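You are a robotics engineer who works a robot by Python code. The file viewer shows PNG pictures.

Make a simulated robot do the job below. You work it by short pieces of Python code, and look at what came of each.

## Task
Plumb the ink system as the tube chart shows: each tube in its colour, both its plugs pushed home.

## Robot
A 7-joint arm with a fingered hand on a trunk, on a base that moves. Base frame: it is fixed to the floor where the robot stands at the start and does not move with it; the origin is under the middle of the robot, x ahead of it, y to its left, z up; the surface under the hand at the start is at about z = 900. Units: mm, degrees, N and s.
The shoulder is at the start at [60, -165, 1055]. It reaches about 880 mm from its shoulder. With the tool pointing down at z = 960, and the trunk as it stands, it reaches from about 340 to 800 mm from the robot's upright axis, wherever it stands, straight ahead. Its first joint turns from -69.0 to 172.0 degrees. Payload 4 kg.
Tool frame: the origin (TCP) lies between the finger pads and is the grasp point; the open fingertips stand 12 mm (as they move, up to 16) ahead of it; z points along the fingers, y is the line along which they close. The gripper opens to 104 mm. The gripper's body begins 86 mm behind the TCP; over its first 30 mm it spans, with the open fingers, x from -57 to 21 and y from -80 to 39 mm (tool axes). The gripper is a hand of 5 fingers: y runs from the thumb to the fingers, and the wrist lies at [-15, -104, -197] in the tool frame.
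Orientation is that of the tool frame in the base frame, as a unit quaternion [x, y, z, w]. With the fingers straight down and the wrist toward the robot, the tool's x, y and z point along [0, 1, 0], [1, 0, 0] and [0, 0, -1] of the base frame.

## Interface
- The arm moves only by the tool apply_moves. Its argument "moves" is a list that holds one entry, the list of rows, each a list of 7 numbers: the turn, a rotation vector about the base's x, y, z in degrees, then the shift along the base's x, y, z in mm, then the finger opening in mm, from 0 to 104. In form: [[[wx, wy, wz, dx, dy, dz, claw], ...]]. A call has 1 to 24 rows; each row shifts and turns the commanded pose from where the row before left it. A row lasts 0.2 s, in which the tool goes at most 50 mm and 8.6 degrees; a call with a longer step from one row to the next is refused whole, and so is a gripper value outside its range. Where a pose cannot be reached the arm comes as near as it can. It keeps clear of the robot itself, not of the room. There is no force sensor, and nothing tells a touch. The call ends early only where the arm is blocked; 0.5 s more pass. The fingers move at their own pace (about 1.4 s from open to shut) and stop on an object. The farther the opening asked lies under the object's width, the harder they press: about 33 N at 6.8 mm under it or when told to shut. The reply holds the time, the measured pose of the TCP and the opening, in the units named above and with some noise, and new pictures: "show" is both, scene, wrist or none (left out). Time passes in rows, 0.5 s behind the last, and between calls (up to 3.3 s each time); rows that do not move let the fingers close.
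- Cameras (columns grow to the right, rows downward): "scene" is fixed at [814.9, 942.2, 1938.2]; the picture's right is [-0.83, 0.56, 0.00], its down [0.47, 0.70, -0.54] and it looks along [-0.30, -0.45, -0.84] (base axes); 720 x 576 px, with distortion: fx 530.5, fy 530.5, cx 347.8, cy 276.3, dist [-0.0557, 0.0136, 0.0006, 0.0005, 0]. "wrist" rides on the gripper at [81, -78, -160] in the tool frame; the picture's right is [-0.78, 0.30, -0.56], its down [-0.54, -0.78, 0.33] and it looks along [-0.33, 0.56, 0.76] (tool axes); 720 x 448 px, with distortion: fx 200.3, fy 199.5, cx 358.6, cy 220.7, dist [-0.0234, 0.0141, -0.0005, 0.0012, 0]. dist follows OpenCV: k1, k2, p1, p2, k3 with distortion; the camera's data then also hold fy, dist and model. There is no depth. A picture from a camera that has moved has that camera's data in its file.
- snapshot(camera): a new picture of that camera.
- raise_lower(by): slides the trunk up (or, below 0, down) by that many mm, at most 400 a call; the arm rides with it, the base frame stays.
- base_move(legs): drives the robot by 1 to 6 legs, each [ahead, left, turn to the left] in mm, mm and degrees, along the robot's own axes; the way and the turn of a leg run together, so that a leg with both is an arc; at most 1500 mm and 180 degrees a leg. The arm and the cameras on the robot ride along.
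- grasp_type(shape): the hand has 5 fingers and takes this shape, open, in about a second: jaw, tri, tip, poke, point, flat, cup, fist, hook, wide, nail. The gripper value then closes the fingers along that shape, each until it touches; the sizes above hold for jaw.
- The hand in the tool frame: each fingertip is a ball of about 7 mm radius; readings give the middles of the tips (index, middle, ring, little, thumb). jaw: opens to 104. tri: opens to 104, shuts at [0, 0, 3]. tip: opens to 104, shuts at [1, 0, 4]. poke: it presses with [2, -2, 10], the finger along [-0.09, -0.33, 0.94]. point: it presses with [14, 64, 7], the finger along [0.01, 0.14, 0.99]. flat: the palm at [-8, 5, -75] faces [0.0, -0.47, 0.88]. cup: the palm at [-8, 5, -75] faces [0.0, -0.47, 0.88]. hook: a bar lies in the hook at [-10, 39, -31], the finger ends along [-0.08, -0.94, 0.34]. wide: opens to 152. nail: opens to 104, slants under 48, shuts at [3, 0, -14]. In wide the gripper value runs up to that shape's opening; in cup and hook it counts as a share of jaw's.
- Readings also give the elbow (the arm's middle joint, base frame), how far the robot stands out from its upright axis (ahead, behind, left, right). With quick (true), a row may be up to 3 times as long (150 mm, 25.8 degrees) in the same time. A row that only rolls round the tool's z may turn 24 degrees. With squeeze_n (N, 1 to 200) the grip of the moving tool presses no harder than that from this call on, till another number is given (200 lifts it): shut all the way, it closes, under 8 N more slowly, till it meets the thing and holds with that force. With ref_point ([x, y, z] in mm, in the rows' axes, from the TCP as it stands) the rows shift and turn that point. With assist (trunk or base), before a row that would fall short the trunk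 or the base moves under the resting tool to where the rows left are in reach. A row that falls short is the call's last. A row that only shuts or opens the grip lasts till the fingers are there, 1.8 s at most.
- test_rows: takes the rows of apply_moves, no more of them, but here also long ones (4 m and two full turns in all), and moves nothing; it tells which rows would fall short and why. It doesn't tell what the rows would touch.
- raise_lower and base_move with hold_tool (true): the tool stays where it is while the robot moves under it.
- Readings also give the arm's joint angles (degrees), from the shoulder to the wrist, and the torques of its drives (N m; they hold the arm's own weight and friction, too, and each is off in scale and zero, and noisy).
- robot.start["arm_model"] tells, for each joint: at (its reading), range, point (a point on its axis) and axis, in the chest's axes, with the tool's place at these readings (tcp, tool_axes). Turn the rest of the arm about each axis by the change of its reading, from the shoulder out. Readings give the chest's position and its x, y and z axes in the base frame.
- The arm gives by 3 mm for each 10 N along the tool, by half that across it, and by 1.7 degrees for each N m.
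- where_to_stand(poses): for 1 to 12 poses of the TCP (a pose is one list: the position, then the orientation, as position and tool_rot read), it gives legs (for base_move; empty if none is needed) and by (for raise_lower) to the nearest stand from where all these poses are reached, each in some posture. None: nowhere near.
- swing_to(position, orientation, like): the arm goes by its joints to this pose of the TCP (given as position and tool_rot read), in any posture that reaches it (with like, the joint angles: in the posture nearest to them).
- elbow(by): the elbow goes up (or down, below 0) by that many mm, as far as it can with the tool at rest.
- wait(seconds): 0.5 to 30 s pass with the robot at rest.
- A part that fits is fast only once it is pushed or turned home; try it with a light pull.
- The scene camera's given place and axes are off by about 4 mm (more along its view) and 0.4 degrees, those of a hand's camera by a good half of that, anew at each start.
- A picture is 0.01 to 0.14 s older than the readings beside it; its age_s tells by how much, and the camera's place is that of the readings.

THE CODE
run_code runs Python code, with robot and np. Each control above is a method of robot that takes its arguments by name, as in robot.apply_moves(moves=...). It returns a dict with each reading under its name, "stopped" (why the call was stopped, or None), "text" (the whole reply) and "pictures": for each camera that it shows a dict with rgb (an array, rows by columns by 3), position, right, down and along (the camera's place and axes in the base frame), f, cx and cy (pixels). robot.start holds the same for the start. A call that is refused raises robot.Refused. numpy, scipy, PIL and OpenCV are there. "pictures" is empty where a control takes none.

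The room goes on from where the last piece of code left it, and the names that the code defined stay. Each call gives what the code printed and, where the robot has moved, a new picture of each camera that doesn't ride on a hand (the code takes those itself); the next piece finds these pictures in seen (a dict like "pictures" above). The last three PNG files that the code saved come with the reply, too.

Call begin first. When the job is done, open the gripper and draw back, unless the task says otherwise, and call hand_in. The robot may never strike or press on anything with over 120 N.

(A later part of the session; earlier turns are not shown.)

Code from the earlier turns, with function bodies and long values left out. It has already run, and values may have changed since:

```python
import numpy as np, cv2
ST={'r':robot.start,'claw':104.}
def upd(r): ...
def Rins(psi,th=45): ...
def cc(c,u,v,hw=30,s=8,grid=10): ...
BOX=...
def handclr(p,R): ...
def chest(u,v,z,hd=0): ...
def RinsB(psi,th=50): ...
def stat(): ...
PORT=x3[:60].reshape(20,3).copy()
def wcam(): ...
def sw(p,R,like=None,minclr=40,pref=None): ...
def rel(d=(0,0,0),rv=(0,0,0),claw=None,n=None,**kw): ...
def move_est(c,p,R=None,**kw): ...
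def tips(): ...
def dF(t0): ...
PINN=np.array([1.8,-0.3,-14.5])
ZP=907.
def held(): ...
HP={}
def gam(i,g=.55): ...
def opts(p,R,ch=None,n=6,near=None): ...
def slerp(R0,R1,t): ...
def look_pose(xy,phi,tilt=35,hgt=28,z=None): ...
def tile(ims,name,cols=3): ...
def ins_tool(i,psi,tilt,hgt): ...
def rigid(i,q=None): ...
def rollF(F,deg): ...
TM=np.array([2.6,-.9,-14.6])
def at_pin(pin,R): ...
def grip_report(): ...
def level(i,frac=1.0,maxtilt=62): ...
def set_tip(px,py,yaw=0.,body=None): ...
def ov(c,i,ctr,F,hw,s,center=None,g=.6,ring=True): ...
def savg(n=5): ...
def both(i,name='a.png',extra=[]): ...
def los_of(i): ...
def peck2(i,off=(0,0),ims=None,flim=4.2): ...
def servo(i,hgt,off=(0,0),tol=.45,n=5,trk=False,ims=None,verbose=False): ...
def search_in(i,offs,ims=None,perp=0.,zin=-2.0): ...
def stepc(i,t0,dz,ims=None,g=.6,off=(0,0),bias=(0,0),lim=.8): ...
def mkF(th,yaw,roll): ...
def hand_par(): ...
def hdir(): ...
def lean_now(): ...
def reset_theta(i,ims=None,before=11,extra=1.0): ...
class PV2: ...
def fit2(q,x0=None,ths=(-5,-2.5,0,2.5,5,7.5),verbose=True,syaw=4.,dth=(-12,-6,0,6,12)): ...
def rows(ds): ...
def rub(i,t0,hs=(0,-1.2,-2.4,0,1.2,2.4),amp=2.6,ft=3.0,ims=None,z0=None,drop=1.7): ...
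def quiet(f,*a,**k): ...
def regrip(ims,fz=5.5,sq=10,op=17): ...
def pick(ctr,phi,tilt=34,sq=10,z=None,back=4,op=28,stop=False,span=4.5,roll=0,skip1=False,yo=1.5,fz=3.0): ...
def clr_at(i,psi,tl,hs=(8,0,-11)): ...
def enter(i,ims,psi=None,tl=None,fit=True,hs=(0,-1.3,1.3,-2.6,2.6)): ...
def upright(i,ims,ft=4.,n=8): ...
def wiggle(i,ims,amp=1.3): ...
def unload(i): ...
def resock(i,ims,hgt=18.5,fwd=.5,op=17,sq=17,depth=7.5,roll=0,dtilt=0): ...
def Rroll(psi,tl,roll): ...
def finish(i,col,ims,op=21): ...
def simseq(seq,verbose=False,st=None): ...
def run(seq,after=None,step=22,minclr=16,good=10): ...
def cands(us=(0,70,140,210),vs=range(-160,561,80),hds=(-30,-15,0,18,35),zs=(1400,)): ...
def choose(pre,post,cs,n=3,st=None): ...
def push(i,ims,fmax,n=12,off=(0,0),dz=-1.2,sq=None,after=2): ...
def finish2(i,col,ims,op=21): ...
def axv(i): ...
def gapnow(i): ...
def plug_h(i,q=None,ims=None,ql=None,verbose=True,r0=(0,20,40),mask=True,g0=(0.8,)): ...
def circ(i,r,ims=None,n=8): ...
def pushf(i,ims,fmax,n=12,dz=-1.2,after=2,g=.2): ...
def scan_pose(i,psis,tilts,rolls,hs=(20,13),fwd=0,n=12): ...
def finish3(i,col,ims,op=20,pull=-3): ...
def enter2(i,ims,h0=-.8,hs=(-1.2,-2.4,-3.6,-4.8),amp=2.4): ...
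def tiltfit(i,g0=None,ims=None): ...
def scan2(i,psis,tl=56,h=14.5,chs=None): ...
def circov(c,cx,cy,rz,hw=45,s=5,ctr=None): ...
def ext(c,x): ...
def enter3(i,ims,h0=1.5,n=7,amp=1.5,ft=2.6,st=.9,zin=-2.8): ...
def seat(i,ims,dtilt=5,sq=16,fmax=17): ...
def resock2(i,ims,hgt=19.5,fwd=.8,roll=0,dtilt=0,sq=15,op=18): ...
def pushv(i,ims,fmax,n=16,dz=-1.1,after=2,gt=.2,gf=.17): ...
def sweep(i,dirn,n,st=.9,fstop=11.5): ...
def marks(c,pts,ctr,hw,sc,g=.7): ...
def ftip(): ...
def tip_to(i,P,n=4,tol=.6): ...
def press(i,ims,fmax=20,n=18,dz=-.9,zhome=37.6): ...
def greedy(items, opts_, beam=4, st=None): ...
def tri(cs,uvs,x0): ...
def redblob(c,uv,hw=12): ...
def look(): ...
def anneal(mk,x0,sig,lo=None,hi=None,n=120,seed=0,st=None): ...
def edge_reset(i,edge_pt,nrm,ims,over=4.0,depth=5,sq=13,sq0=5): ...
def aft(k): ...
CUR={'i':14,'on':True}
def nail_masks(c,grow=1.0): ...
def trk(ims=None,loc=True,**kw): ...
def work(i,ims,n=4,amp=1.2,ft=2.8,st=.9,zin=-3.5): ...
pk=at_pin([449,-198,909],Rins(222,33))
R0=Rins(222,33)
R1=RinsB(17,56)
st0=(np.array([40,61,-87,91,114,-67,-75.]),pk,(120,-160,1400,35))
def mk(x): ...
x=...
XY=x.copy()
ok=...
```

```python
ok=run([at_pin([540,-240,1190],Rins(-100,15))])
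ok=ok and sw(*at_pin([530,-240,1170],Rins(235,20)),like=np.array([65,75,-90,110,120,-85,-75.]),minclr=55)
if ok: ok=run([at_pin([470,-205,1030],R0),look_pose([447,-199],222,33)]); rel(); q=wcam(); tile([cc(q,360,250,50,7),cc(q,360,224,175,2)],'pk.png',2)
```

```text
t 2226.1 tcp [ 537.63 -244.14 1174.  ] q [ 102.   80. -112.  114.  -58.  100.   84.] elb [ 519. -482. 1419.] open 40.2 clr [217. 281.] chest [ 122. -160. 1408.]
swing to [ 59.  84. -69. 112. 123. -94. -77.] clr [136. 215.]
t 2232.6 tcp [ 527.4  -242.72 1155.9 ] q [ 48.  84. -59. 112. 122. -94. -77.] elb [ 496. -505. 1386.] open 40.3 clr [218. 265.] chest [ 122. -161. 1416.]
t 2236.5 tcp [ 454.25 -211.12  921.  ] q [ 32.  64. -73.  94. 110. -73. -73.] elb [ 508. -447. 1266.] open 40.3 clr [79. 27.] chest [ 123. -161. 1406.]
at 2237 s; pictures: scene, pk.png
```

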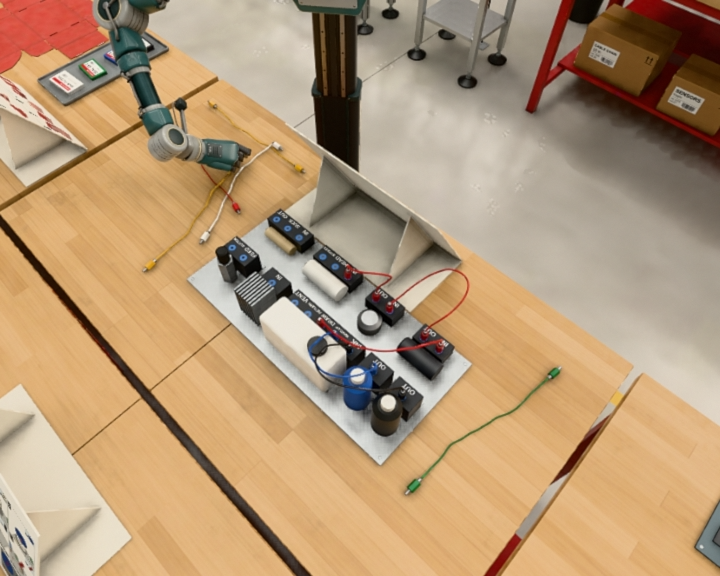

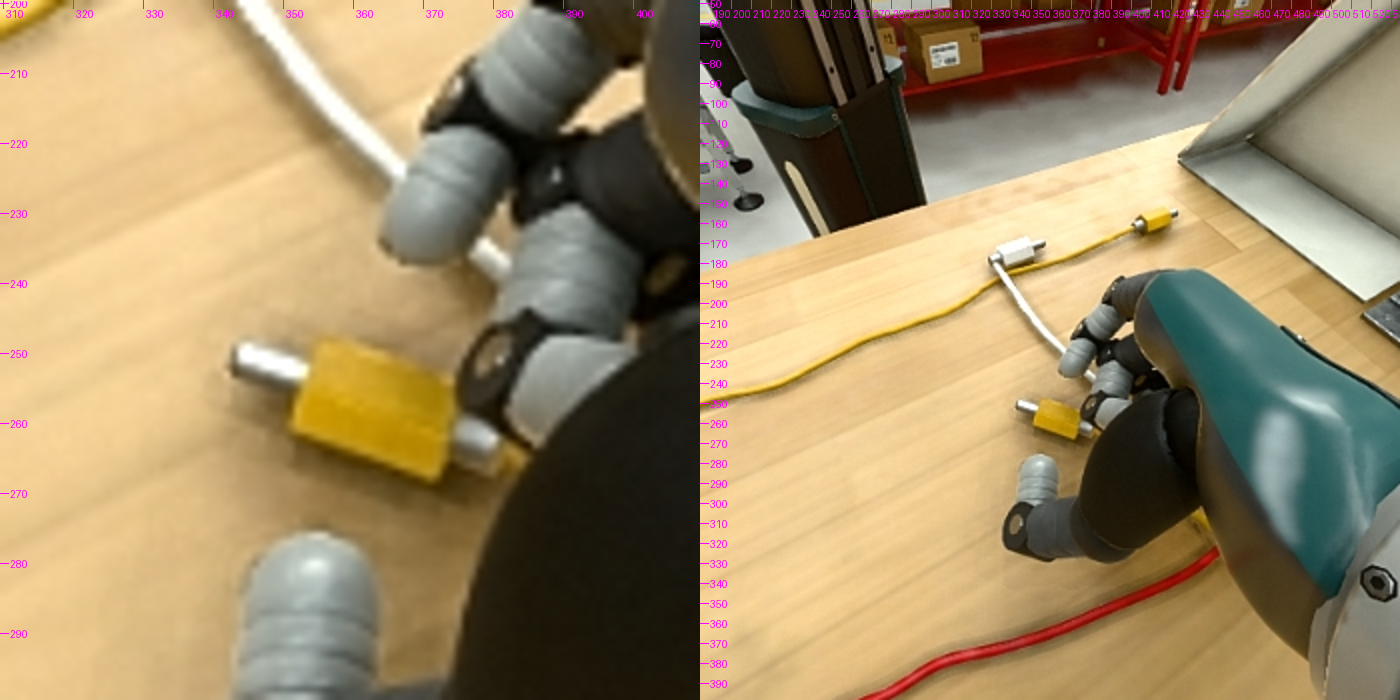

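```python
ok=pick(np.array([449,-199,ZP]),220,tilt=33,roll=0,yo=0,fz=4.5,back=3.5,op=26); print(ok); stat()
```

```text
fit1 [ 452.33 -199.33  220.67   -7.64] 10.6
fit2 [ 452.53 -201.37  220.06    0.6 ] 8.5
touch [ 0.6 -0.5  0.8  1.6  2.1  3.5  6.8] pin [ 454.35 -196.85  908.3 ]
fit3 [ 450.51 -199.34  206.71   -0.13] 9.4 in tool [  5.01  -0.2  -10.96]
(10.8, [3.6, 12.3, -14.1], [2.9, -14.4, -16.2])
(8.9, [4.1, 11.8, -12.9], [1.5, -13.4, -14.5])
  fit2 [(72, -5.0, 76), (68, -2.5, 70), (62, 0.0, 67), (58, 2.5, 63), (54, 5.0, 64), (52, 7.5, 69)]
  grip: along 3.5 shallow 0.8 theta 57.8 yaw 2.8 off flats 12
     tip [24.39  0.27  0.01]
True
t 2246.4 tcp [ 449.84 -201.76  904.5 ] q [ 30.  61. -73.  92. 110. -71. -73.] elb [ 508. -438. 1251.] open 8.9 clr [63. 11.] chest [ 122. -159. 1407.]
at 2246 s; pictures: scene, pk.png
```

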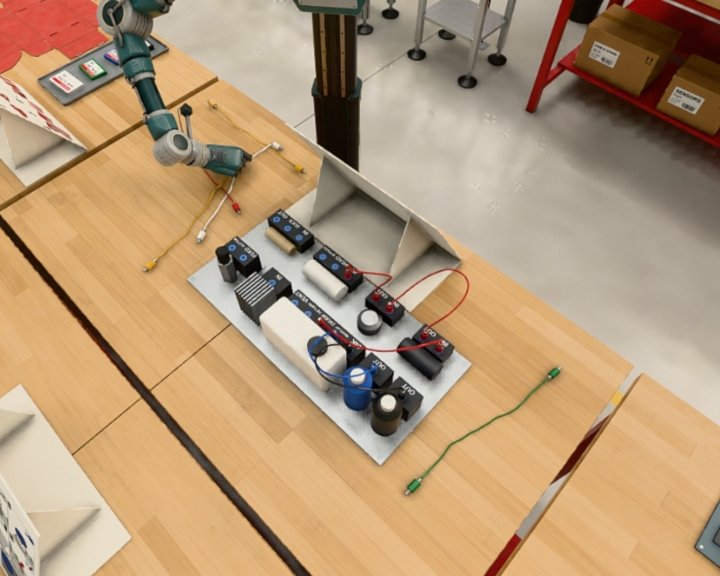

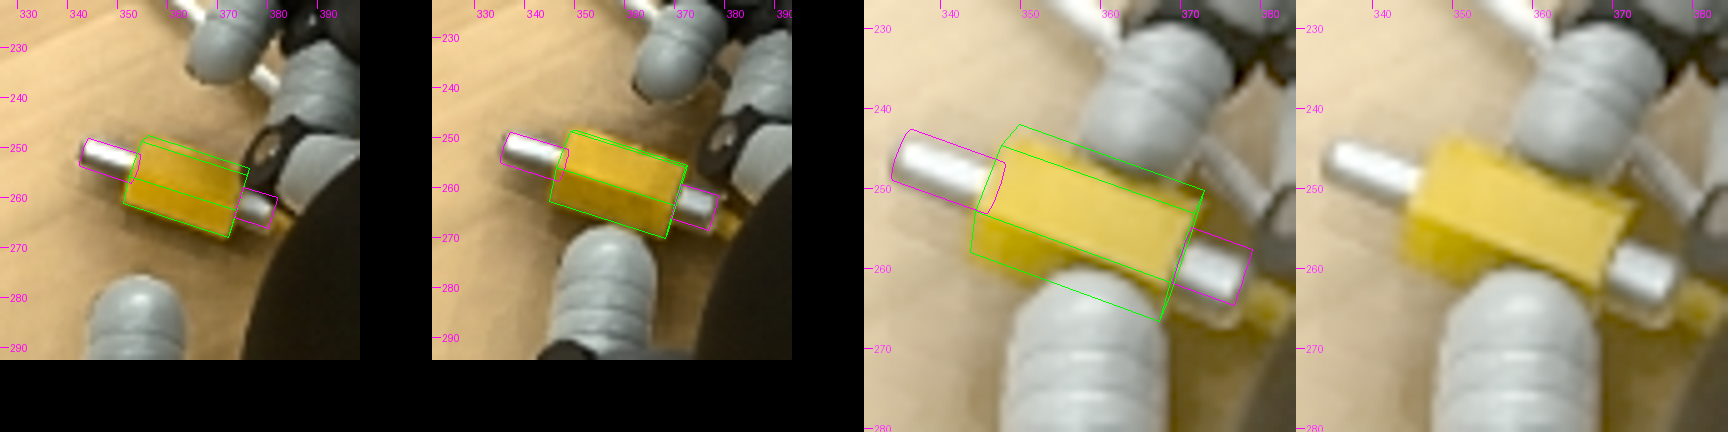

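```python
rel(claw=0,squeeze_n=13,n=2); print(tips())
seq=mk(XY); print(simseq(seq,verbose=True)[0])
ok=run([at_pin([458,-197,960],R0)],lambda k:held()); s=savg(3); tile([cc(s,215,200,80,5),cc(wcam(),360,224,200,2)],'pk.png',2)
```

```text
(9.0, [4.1, 11.8, -12.9], [3.0, -13.9, -15.2])
   [ 450. -198.  950.] q[ 32.  64. -72.  96. 110. -73. -71.] clr 95 fing 43 marg 42 j6 73 err 0.0 score 23.5
   [ 507. -190.  980.] q[ 25.  84. -70. 119.  93. -32. -71.] clr 108 fing 48 marg 25 j6 32 err 0.0 score 23.3
   [ 617. -163. 1114.] q[  47.   98.  -82.  123.  150.  -11. -141.] clr 172 fing 90 marg 14 j6 11 err 0.2 score 18.2
   [ 830.  -70. 1270.] q[ 53.  72. -47.  95.  92. -35. -81.] clr 203 fing 220 marg 21 j6 12 err 0.0 score 22.4
   ('b', np.float64(186.0186779343092), np.float64(58.6250762122027), np.float64(24.971980796782816), 1400) q[  36.   95.  -42.  102.  143.  -33. -127.] clr 226 fing 0 marg 21 j6 33 err 0.0 score 23.3
   [ 870.  100. 1310.] q[  57.   60.  -39.   89.  107.  -56. -104.] clr 204 fing 291 marg 30 j6 36 err 0.0 score 23.4
   [ 880.  310. 1310.] q[ 73.  32. -54.  76.  78. -50. -76.] clr 174 fing 318 marg 55 j6 50 err 0.0 score 23.6
   [ 860.  315. 1230.] q[ 65.  33. -57.  81.  73. -43. -74.] clr 157 fing 237 marg 56 j6 43 err 0.0 score 23.7
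   [ 760.  315. 1130.] q[ 46.  34. -57. 101.  31. -42. -38.] clr 121 fing 115 marg 43 j6 40 err 0.0 score 23.5
   [ 665.  310. 1050.] q[ 28.  31. -57. 109.   6. -41. -30.] clr 56 fing 41 marg 35 j6 41 err 0.0 score 23.2
   [664. 310. 985.] q[ 23.  28. -57. 100.  -0. -32. -29.] clr 50 fing 2 marg 39 j6 32 err 0.0 score 23.2
18.664519160191045
t 2248.2 tcp [ 452.96 -202.03  949.  ] q [ 32.  65. -71.  98. 110. -74. -69.] elb [ 508. -454. 1273.] open 9.0 clr [107.  54.] chest [ 123. -159. 1407.]
at 2248 s; pictures: scene, pk.png
```

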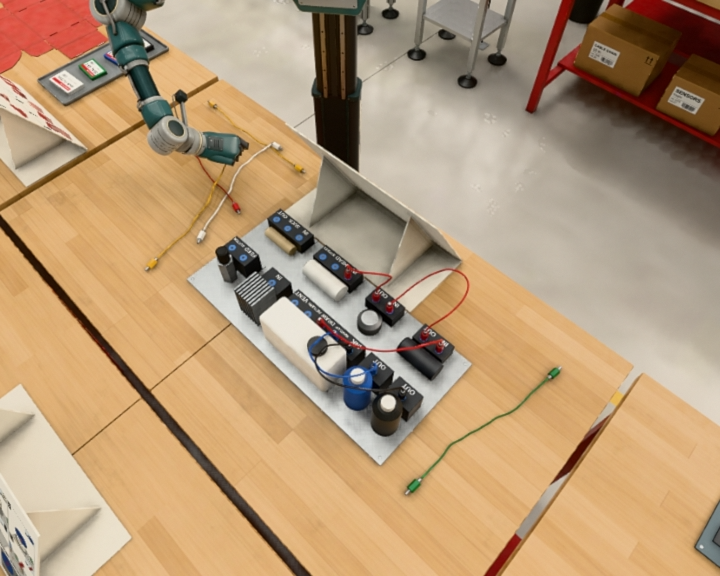

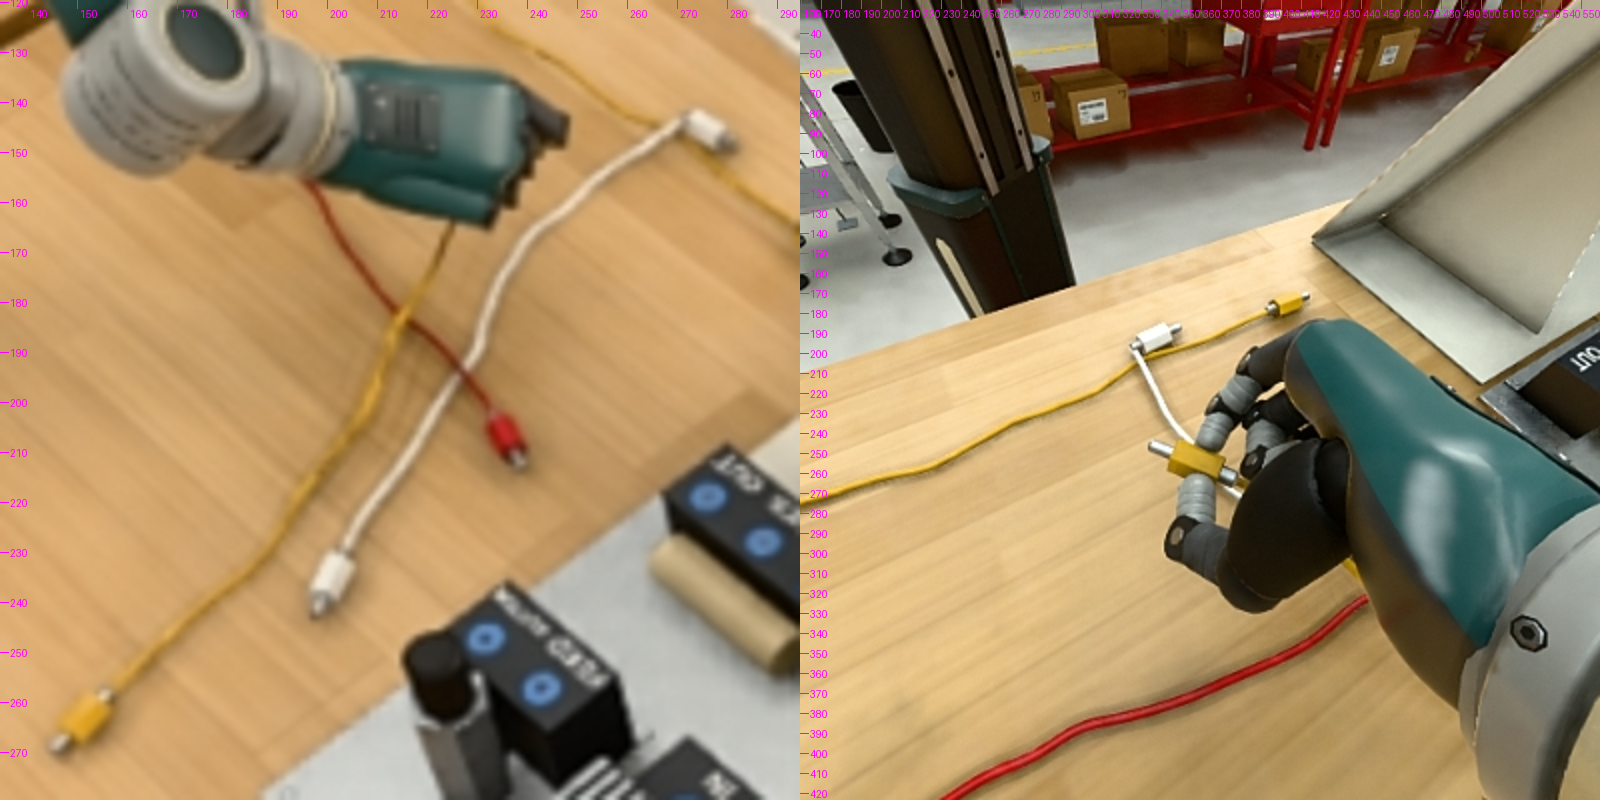

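```python
mk1=lambda x:mk(x)[1:]
XY=anneal(mk1,XY,[25,25,20,25,25,20,10,10,6,15,30,5,10,6,10,6],[470,-260,980,560,-260,1040,-20,-30,35,150,0,0,-20,35,-20,35],[600,-120,1080,760,-80,1200,60,60,75,212,160,30,60,75,60,75],n=150,seed=3)
seq=mk1(XY); simseq(seq,verbose=True); ims=[]
def aft(k):
    ims.append(gam(cc(wcam(),355,254,30,5),.7)); return held()
ok=run(seq[:3],aft); trk(ims); tile(ims,'pk.png',5)
```

```text
score 23.6 [517.0, -216.0, 989.0, 647.0, -145.0, 1149.0, 31.0, 32.0, 62.0, 179.0, 69.0, 17.0, 26.0, 51.0, 55.0, 67.0] 36
   [ 517. -216.  989.] q[ 24.  88. -69. 118. 103. -31. -81.] clr 120 fing 59 marg 26 j6 31 err 0.0 score 23.4
   [ 647. -145. 1149.] q[  39.   97.  -65.  120.  133.  -17. -119.] clr 179 fing 98 marg 22 j6 17 err 0.0 score 23.2
   [ 830.  -70. 1270.] q[  54.   73.  -51.   89.  122.  -36. -118.] clr 216 fing 230 marg 26 j6 18 err 0.0 score 23.2
   ('b', np.float64(178.75840529382316), np.float64(68.84894153476459), np.float64(16.775681671448385), 1400) q[  48.   75.  -43.   88.  137.  -54. -137.] clr 238 fing 0 marg 27 j6 36 err 0.0 score 23.3
   [ 870.  100. 1310.] q[ 74.  51. -58.  83. 105. -54. -95.] clr 217 fing 290 marg 32 j6 52 err 0.0 score 23.4
   [ 880.  310. 1310.] q[  76.   17.  -52.   47.  118.  -65. -140.] clr 164 fing 315 marg 32 j6 54 err 0.0 score 23.4
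   [ 860.  315. 1230.] q[  67.   18.  -52.   52.  118.  -60. -144.] clr 135 fing 233 marg 28 j6 60 err 0.0 score 23.4
   [ 760.  315. 1130.] q[ 57.  28. -71.  95.  34. -36. -35.] clr 134 fing 115 marg 40 j6 24 err 0.3 score 23.2
   [ 665.  310. 1050.] q[ 38.  27. -69. 105.   8. -38. -26.] clr 55 fing 41 marg 39 j6 37 err 0.0 score 23.2
   [664. 310. 985.] q[ 32.  25. -69.  96.   1. -30. -25.] clr 50 fing 2 marg 44 j6 30 err 0.0 score 23.2
t 2257.7 tcp [ 839.28  -66.11 1266.3 ] q [  55.   75.  -53.   92.  122.  -34. -117.] elb [ 525. -470. 1358.] open 8.3 clr [353. 295.] chest [ 124. -160. 1406.]
  fit2 [(79, -5.0, 117), (74, -2.5, 109), (69, 0.0, 104), (65, 2.5, 100), (61, 5.0, 100), (55, 7.5, 103)]
  grip: along 3.7 shallow 4.0 theta 64.8 yaw 2.8 off flats 19
     tip [24.76 -0.22  0.29]
at 2258 s; pictures: scene, pk.png
```

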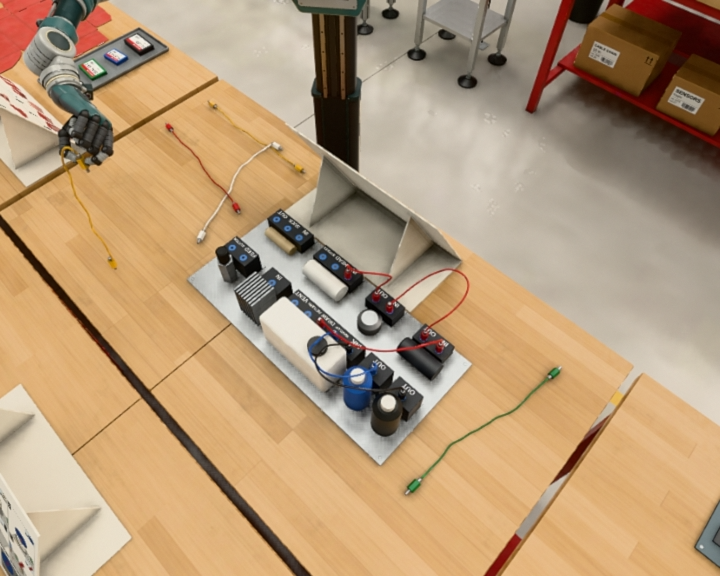

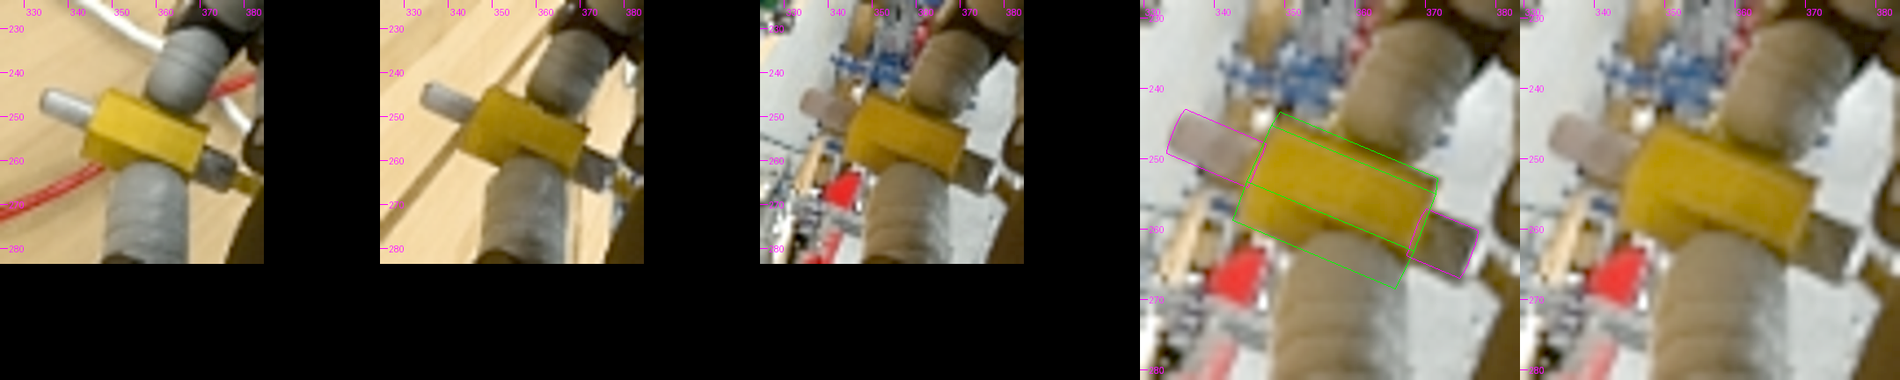

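```python
ims=[]
seq=[('b',180,70,17,1400),at_pin([860,100,1305],RinsB(22,58)),at_pin([860,300,1305],RinsB(25,60))]
rest=[at_pin([860,310,1235],RinsB(25,60)),at_pin([770,312,1130],RinsB(19,58)),at_pin([665,310,1050],RinsB(17,56)),at_pin([664,310,985],RinsB(17,56))]
print(simseq(seq+rest,verbose=True)[0])
ok=run(seq,aft); upd(robot.wait(seconds=2)); s=savg(2); ims.append(cc(s,220,400,130,2)); tile(ims,'pk.png',5)
```

```text
('b', 180, 70, 17, 1400) q[  48.   77.  -45.   89.  140.  -53. -138.] clr 238 fing 0 marg 24 j6 35 err 0.2 score 23.2
   [ 860.  100. 1305.] q[ 71.  57. -60.  94.  99. -41. -90.] clr 221 fing 290 marg 30 j6 41 err 0.0 score 23.4
   [ 860.  300. 1305.] q[ 78.  30. -69.  81.  80. -36. -74.] clr 190 fing 307 marg 51 j6 36 err 0.0 score 23.6
   [ 860.  310. 1235.] q[ 72.  29. -71.  78.  77. -30. -76.] clr 171 fing 240 marg 52 j6 30 err 0.0 score 23.6
   [ 770.  312. 1130.] q[ 54.  29. -68.  95.  34. -33. -42.] clr 129 fing 117 marg 49 j6 29 err 0.0 score 23.6
   [ 665.  310. 1050.] q[ 34.  26. -65. 105.  10. -39. -31.] clr 48 fing 41 marg 39 j6 34 err 0.0 score 23.0
   [664. 310. 985.] q[ 29.  24. -65.  96.   4. -30. -31.] clr 45 fing 2 marg 43 j6 30 err 0.0 score 21.8
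22.30591754408835
t 2276.2 tcp [ 870.89  307.94 1300.3 ] q [ 77.  30. -68.  82.  78. -37. -72.] elb [ 619. -134. 1346.] open 8.2 clr [195. 309.] chest [ 187.   69. 1408.]
at 2279 s; pictures: scene, pk.png
```

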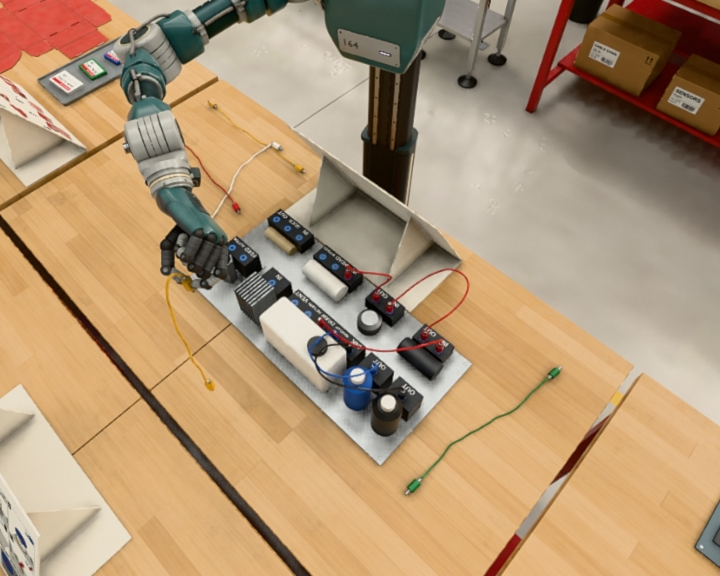

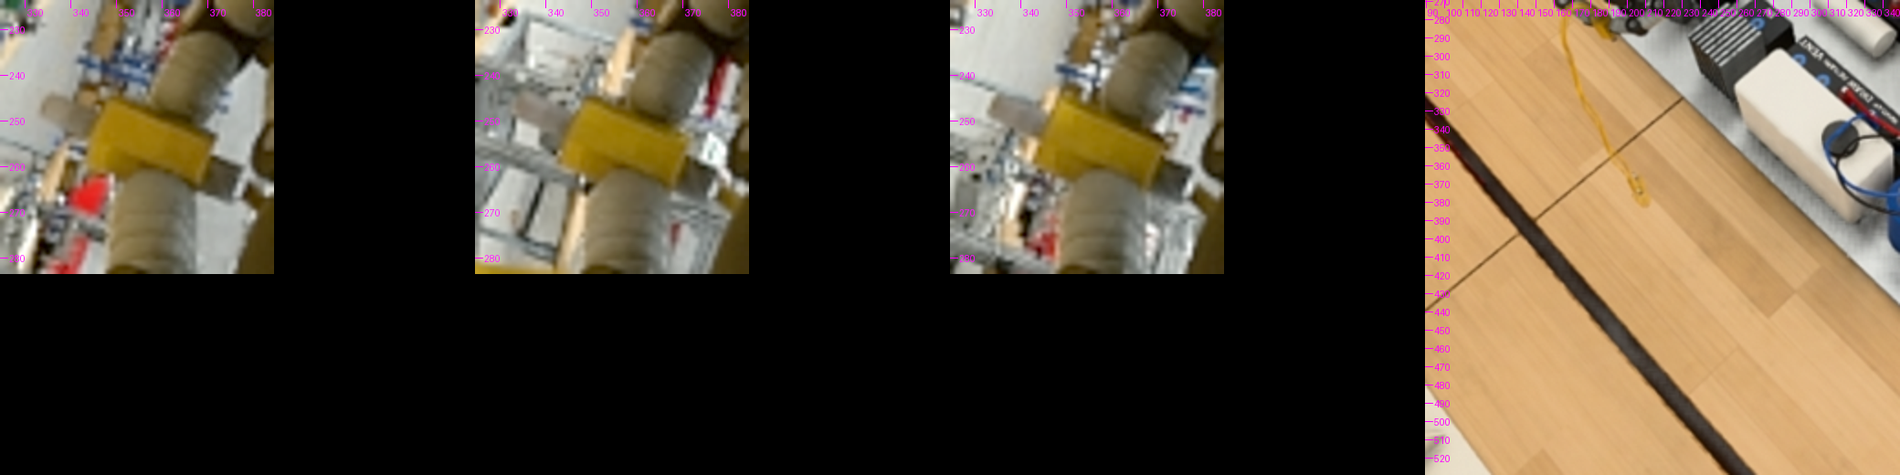

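```python
ims=[]
seq=[at_pin([885,305,1295],RinsB(25,60)),at_pin([875,308,1255],RinsB(25,60)),at_pin([830,310,1200],RinsB(22,60)),at_pin([750,312,1130],RinsB(19,58)),('b',205,80,17,1400),at_pin([665,310,1050],RinsB(17,56))]
print(simseq(seq+rest[-1:],verbose=True)[0])
ok=run(seq,aft,step=14); CUR.update(i=5,col='yellow'); trk(ims); print(lean_now()); tile(ims,'pk.png',4)
```

```text
[ 885.  305. 1295.] q[ 76.  27. -68.  73.  85. -36. -83.] clr 187 fing 305 marg 50 j6 36 err 0.0 score 23.6
   [ 875.  308. 1255.] q[ 73.  27. -69.  75.  82. -32. -82.] clr 178 fing 264 marg 50 j6 32 err 0.0 score 23.6
   [ 830.  310. 1200.] q[ 67.  30. -73.  85.  58. -28. -58.] clr 166 fing 198 marg 52 j6 28 err 0.1 score 23.5
   [ 750.  312. 1130.] q[ 51.  29. -67.  98.  30. -35. -40.] clr 124 fing 114 marg 46 j6 29 err 0.0 score 23.5
   ('b', 205, 80, 17, 1400) q[ 48.  31. -65. 104.  27. -38. -37.] clr 124 fing 0 marg 40 j6 35 err 0.0 score 23.5
   [ 665.  310. 1050.] q[ 31.  28. -65. 110.   6. -41. -30.] clr 55 fing 41 marg 34 j6 39 err 0.0 score 23.2
   [664. 310. 985.] q[ 26.  26. -65. 101.  -0. -32. -29.] clr 50 fing 2 marg 38 j6 32 err 0.0 score 23.2
23.650298327290724
t 2294.7 tcp [ 678.41  314.7  1041.5 ] q [ 29.  27. -63. 110.   6. -41. -32.] elb [ 503. -144. 1135.] open 8.0 clr [53. 39.] chest [ 209.   79. 1401.]
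  fit2 [(75, -5.0, 101), (71, -2.5, 96), (67, 0.0, 95), (67, 2.5, 103), (62, 5.0, 104), (59, 7.5, 113)]
  grip: along 3.8 shallow 6.3 theta 68.6 yaw -0.6 off flats 17
     tip [24.98 -1.54  1.07]
30.007777944975928
at 2295 s; pictures: scene, pk.png
```

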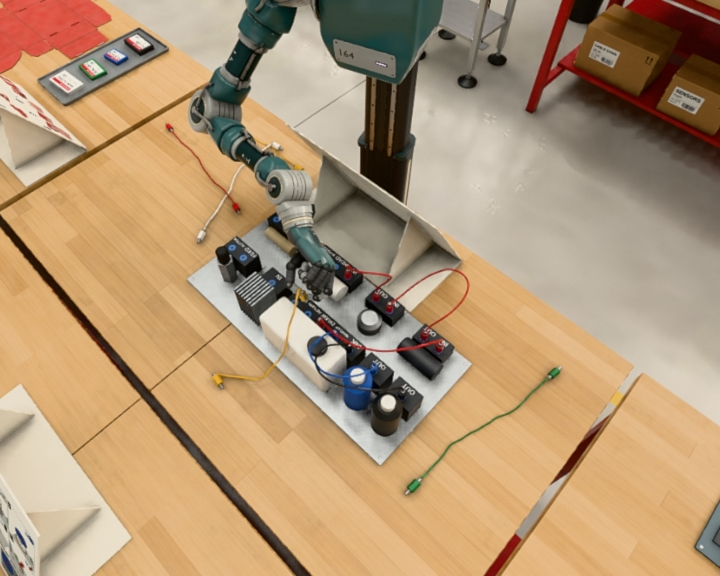

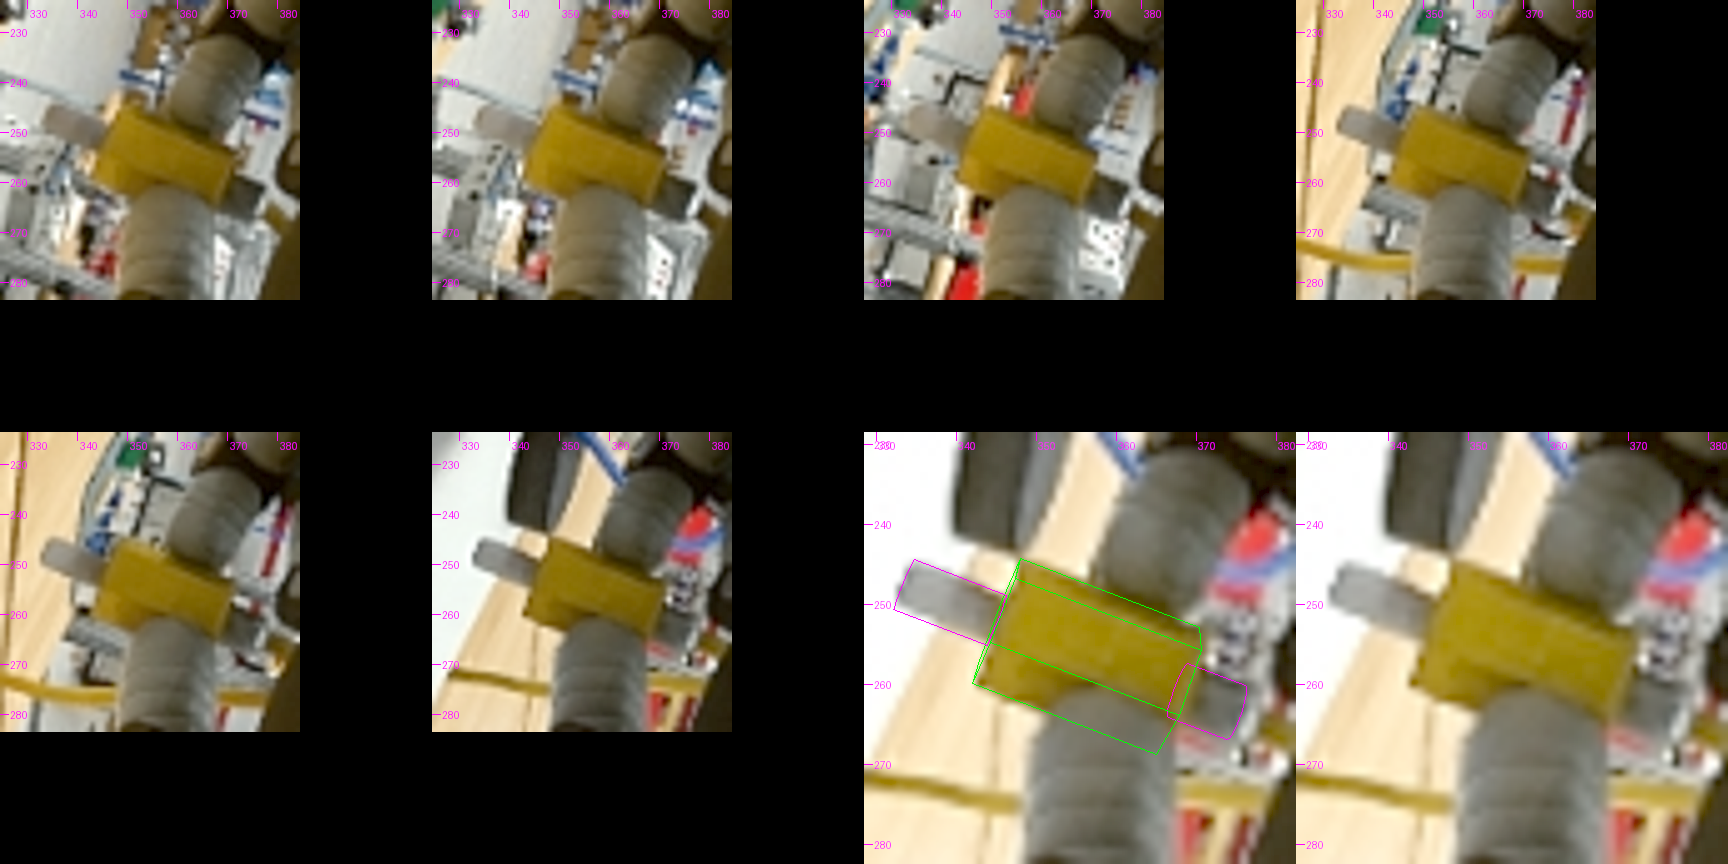

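```python
print(TM,PINN,HP['c']); scan_pose(5,[10,14,17,20,24],[52,56,60],[0,4],hs=(24,15),fwd=-3,n=10)
for ps in (13,16,19):
    p,R=ins_tool(5,ps,58,1); print(ps,'pin',(p+R@TM-PORT[5]).round(1),handclr(p,R)[0][:17].round().astype(int).tolist())
    p,R=ins_tool(5,ps,58,-9); print(ps,'pin',(p+R@TM-PORT[5]).round(1),handclr(p,R)[0][:17].round().astype(int).tolist())
```

```text
[  2.6  -0.9 -14.6] [  1.8  -0.3 -14.5] [ 4.5  -1.3  -6.95]
4.4 17 60 4 [6, 4, 4, 21, 32, 16, 21, 29, 40, 35, 57, 47, 5, 19, 20, 33, 41] 20.0 75.0
4.3 17 60 0 [5, 5, 4, 18, 30, 14, 22, 27, 39, 35, 58, 45, 5, 22, 23, 35, 42] 26.0 77.0
4.2 17 56 4 [6, 4, 4, 22, 34, 15, 20, 28, 37, 33, 55, 46, 5, 21, 23, 35, 44] 31.0 78.0
4.1 17 56 0 [5, 5, 4, 19, 32, 13, 20, 26, 37, 33, 55, 44, 5, 23, 25, 38, 44] 38.0 80.0
3.9 17 52 4 [6, 4, 4, 22, 35, 14, 19, 25, 35, 31, 53, 46, 5, 21, 25, 38, 44] 43.0 82.0
3.8 17 52 0 [5, 5, 4, 20, 33, 12, 19, 25, 35, 31, 53, 44, 5, 21, 27, 41, 45] 50.0 84.0
3.3 20 60 0 [5, 5, 6, 19, 31, 15, 22, 28, 40, 35, 58, 47, 3, 22, 23, 34, 42] 24.0 77.0
3.2 20 60 4 [6, 4, 6, 22, 33, 17, 22, 30, 40, 35, 58, 48, 3, 19, 20, 32, 41] 18.0 76.0
3.0 20 56 0 [5, 5, 6, 20, 32, 15, 21, 27, 38, 33, 56, 46, 3, 21, 25, 38, 44] 36.0 81.0
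3.0 20 56 4 [6, 4, 6, 23, 34, 16, 20, 29, 38, 33, 56, 47, 3, 20, 23, 35, 43] 30.0 79.0
13 pin [-1.5  0.3 28.3] [12, 7, 3, 23, 40, 22, 21, 34, 47, 44, 65, 52, 6, 27, 33, 50, 53]
13 pin [-1.5  0.3 18.3] [9, 7, 0, 19, 32, 13, 19, 27, 39, 36, 57, 44, 6, 25, 27, 41, 46]
16 pin [-1.6  0.2 28.3] [13, 6, 5, 25, 41, 22, 21, 35, 48, 45, 65, 53, 4, 24, 31, 48, 53]
16 pin [-1.6  0.2 18.3] [9, 6, 2, 21, 33, 14, 20, 29, 40, 36, 58, 45, 4, 23, 27, 40, 46]
19 pin [-1.6  0.1 28.3] [13, 6, 6, 26, 42, 23, 22, 36, 48, 45, 66, 54, 3, 22, 29, 46, 52]
19 pin [-1.6  0.1 18.3] [9, 6, 4, 22, 34, 15, 20, 29, 40, 36, 58, 47, 3, 21, 27, 39, 45]
at 2295 s; pictures: none, as the robot has not moved
```

```python
ims=[]
p,R=ins_tool(5,17,58,30); ok=run([(p+[-3,0,0],R)]); trk(ims)
p,R=ins_tool(5,17,59,12); move_est(wcam(),p+[-1.5,0,0],R); rel(); trk(ims); print(rigid(5),lean_now(),tips(),'pin',HP['p']+HP['R']@TM-PORT[5]); ims.append(cc(HP['ql'],355,254,54,4)); tile(ims,'pk.png',3)
```

```text
t 2295.6 tcp [ 672.65  313.6  1017.4 ] q [ 25.  26. -62. 107.  -0. -37. -32.] elb [ 484. -145. 1119.] open 8.0 clr [45. 19.] chest [ 208.   79. 1401.]
  fit2 [(75, -5.0, 78), (70, -2.5, 77), (65, 0.0, 79), (59, 2.5, 80), (55, 5.0, 82), (49, 7.5, 85)]
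  grip: along 3.2 shallow 6.0 theta 69.4 yaw -2.0 off flats 16
     tip [24.68 -2.05  0.33]
  fit2 [(75, -5.0, 55), (71, -2.5, 53), (66, 0.0, 52), (61, 2.5, 53), (56, 5.0, 53), (50, 7.5, 55)]
  grip: along 3.8 shallow 5.5 theta 65.6 yaw 0.3 off flats 17
     tip [24.37 -1.18  1.48]
[ 0.05  0.82 11.71] 6.907102255669224 (8.0, [3.0, 11.0, -12.9], [2.2, -14.6, -15.1]) pin [-2.37  0.5  38.67]
at 2297 s; pictures: scene, pk.png
```

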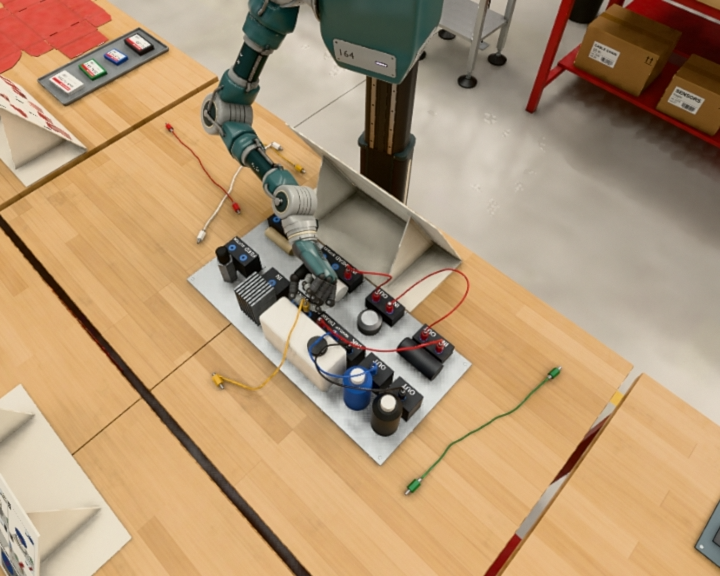

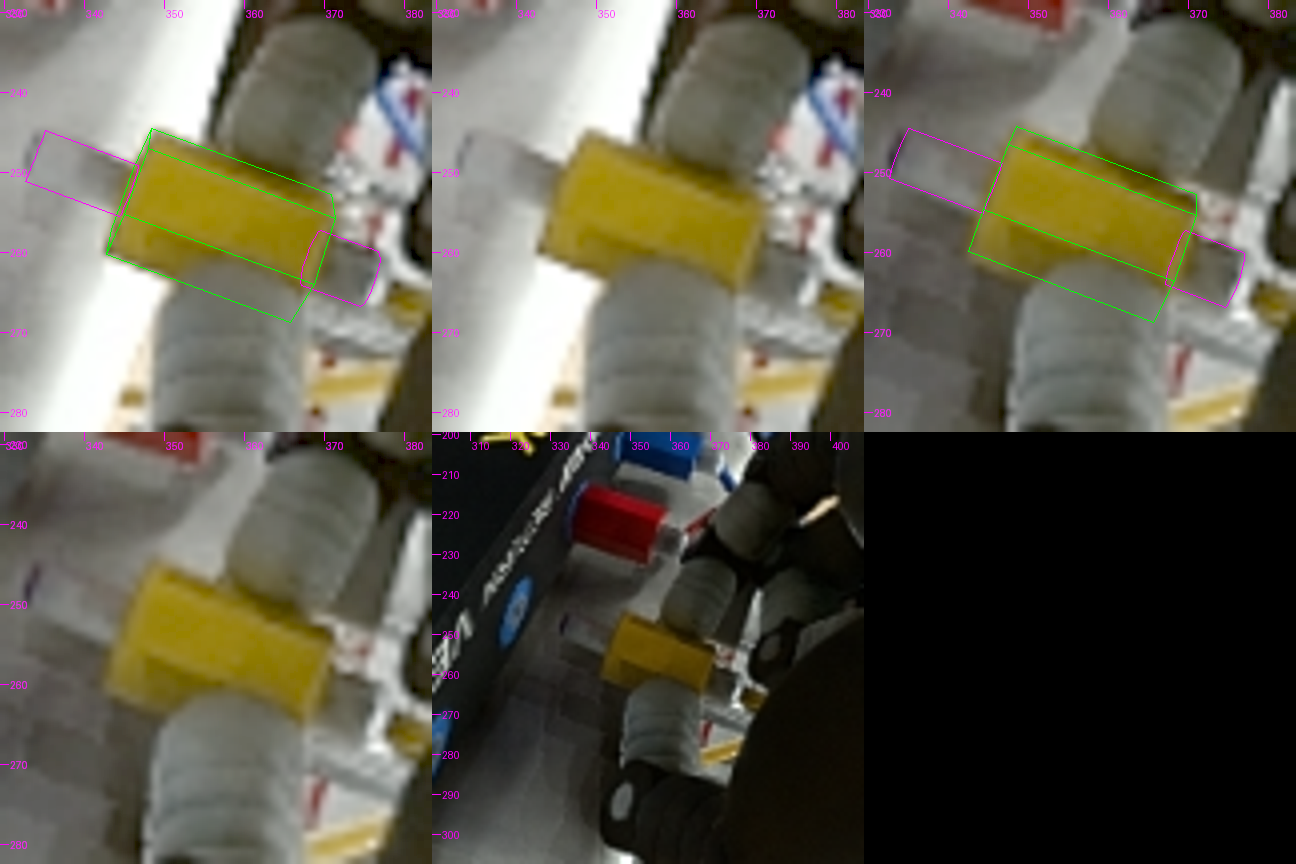

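```python
ims=[]; ok=enter3(5,ims,h0=0.8,n=5); print(ok,tips(),dF(HP['t0']).round(1)); x,e=tiltfit(5,8.5,ims); print(x.round(1),e); tile(ims,'pk.png',4)
```

```text
[1.05 0.18 7.1 ] lean 7.0
  peck: contact los 1.2 perp -0.1 z -2.1 | end z -2.8 F 2.9
  h -0.7 y 0.3 z -2.6 F 2.0
  h -2.5 y -0.5 z -2.5 F 1.8
  h -2.2 y -0.6 z -3.0 F 1.7
True (7.5, [3.1, 10.1, -12.4], [3.0, -14.1, -14.0]) [1.5 2.7 0.6]
[ 8.6 -0.2  0.7  1.9 -0.1] 72.02768052364664
at 2307 s; pictures: scene, pk.png
```

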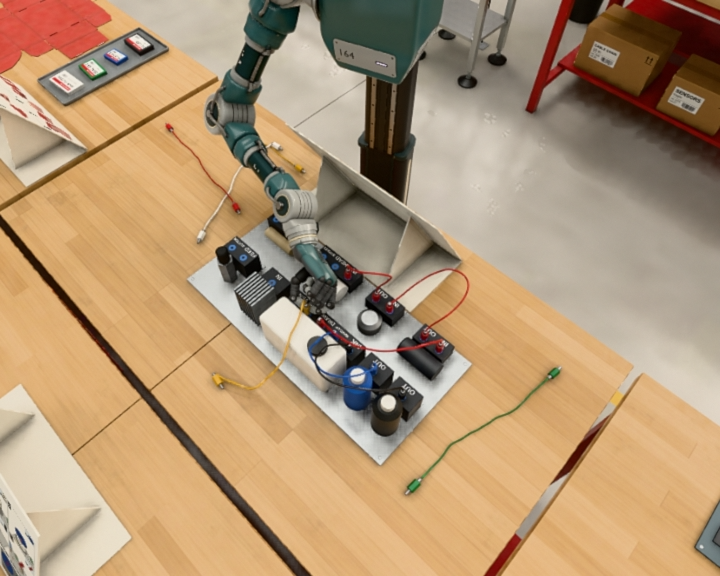

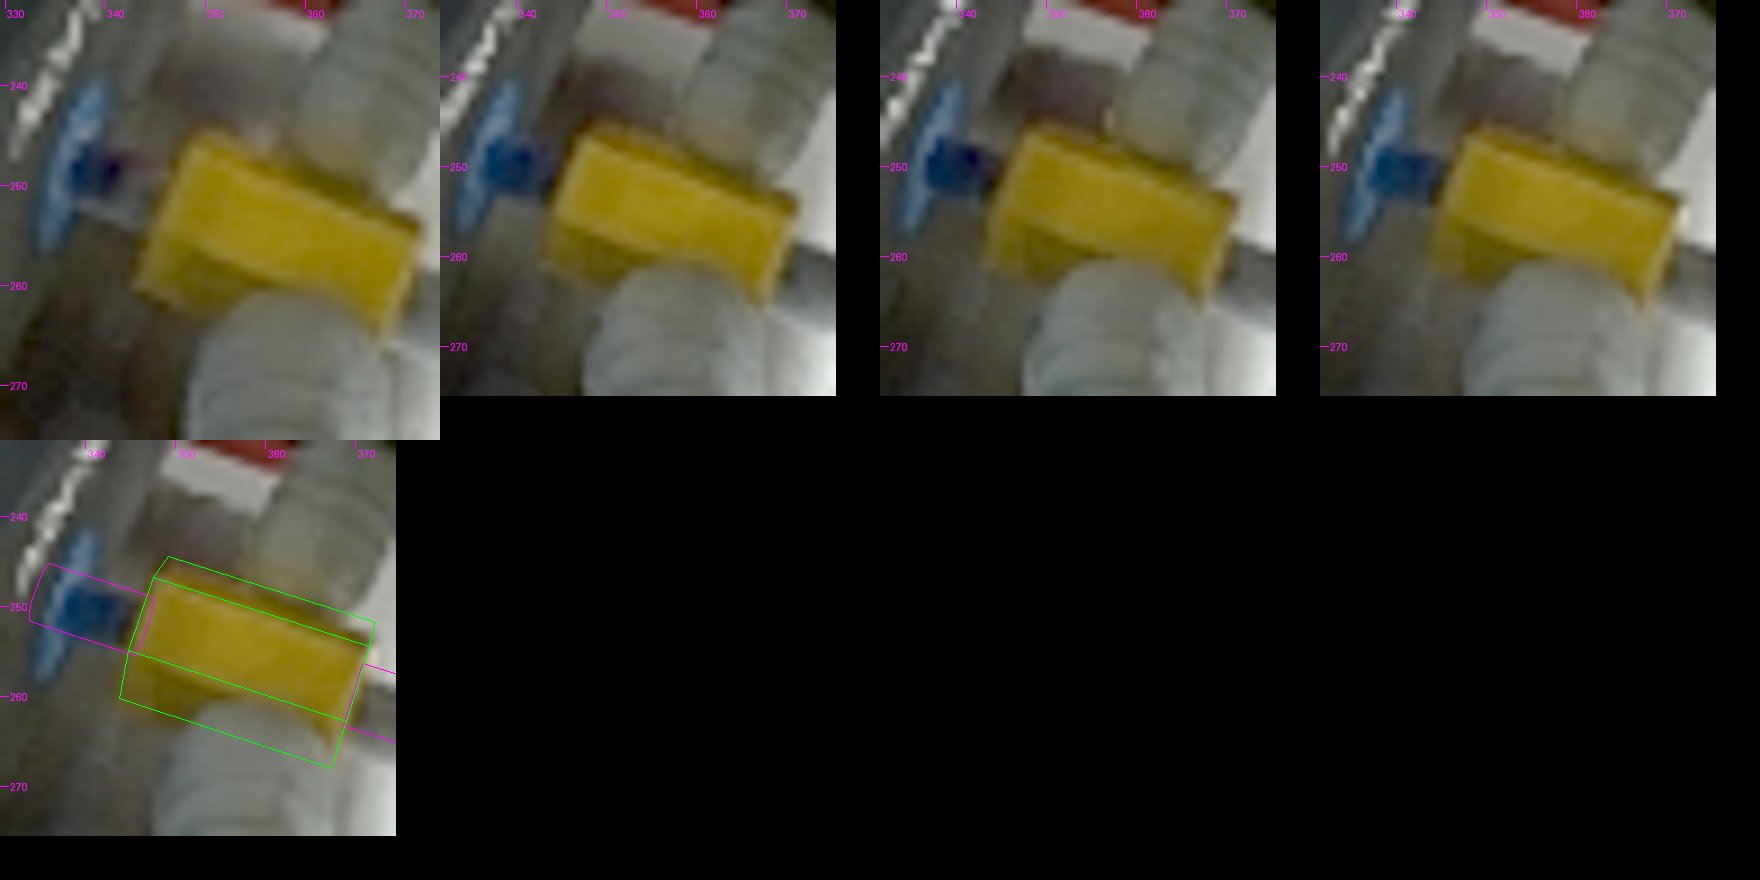

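```python
def sel(ims,n=8):
    if len(ims)<=n: return ims
    return [ims[int(round(k))] for k in np.linspace(0,len(ims)-1,n)]
ims=[]; g=seat(5,ims,dtilt=0,sq=14); print(g,tips()); tile(sel(ims),'pk.png',4)
```

```text
F 3.5 z -3.8 [ 8.3 -0.8 -1.  -2.4  0.1] 0.3
  F 4.2 z -4.5 [ 7.6 -1.2 -1.5 -2.1  0.2] 0.6
  F 3.3 z -5.5 [ 6.6 -0.4 -1.6 -1.2  0.3] 0.4
  F 4.7 z -5.2 [ 7.  -0.4 -2.  -1.5  0.1] 0.6
  F 5.2 z -5.4 [ 6.8 -0.4 -1.8 -2.4  0.3] 0.0
  F 6.2 z -6.9 [ 5.7  1.7 -1.5 -3.5  0.3] 0.0
  F 7.5 z -6.9 gap 5.4 tilt 0.9 -0.2 e 56 [ 0.7 -0.6  7.6] op 7.6 ix 3.1 th 1.4
  F 7.8 z -8.4 gap 4.5 tilt 0.6 2.4 e 58 [ 1.3 -0.4  7.7] op 7.7 ix 3.1 th 1.4
  F 7.3 z -8.7 gap 4.4 tilt -0.1 3.6 e 61 [ 1.  -0.1  7.2] op 7.7 ix 3.6 th 1.4
  F 8.8 z -8.2 gap 4.9 tilt 1.6 3.8 e 58 [0.9 1.1 8.3] op 7.7 ix 3.6 th 1.4
  F 9.2 z -9.9 gap 3.9 tilt 1.6 4.1 e 52 [ 0.9 -0.1  9.1] op 7.8 ix 3.6 th 1.4
  F 8.8 z -11.0 gap 3.2 tilt -0.6 3.9 e 60 [1.7 2.7 7.6] op 7.9 ix 4.1 th 3.0
  F 8.0 z -12.7 gap 3.3 tilt -1.8 1.1 e 66 [0.5 1.2 7.6] op 7.9 ix 3.0 th 3.0
  F 9.9 z -12.9 gap 3.2 tilt -1.6 0.8 e 49 [-0.7 -1.4 10.5] op 8.0 ix 3.0 th 3.0
  F 9.2 z -14.5 gap 1.4 tilt -1.4 0.4 e 52 [-0.6 -0.5  9.5] op 8.0 ix 3.0 th 3.0
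  HOME
  F 9.8 z -14.9 gap 1.1 tilt -0.8 1.0 e 41 [1.1 1.5 9.1] op 7.9 ix 3.5 th 3.0
  F 9.8 z -15.9 gap 0.7 tilt -2.1 0.6 e 50 [ 0.7 -1.1 10.1] op 7.2 ix 3.5 th 3.0
  F 10.3 z -16.1 gap 0.7 tilt -1.7 0.3 e 47 [ 0.8 -1.9 10.8] op 7.2 ix 3.5 th 1.9
  F 11.7 z -16.8 gap 1.1 tilt -2.5 -0.8 e 56 [ 0.6 -2.8 12.5] op 7.2 ix 3.5 th 1.9
1.0634832968321954 (7.2, [3.5, 9.4, -12.8], [1.9, -13.2, -14.4])
at 2317 s; pictures: scene, pk.png
```

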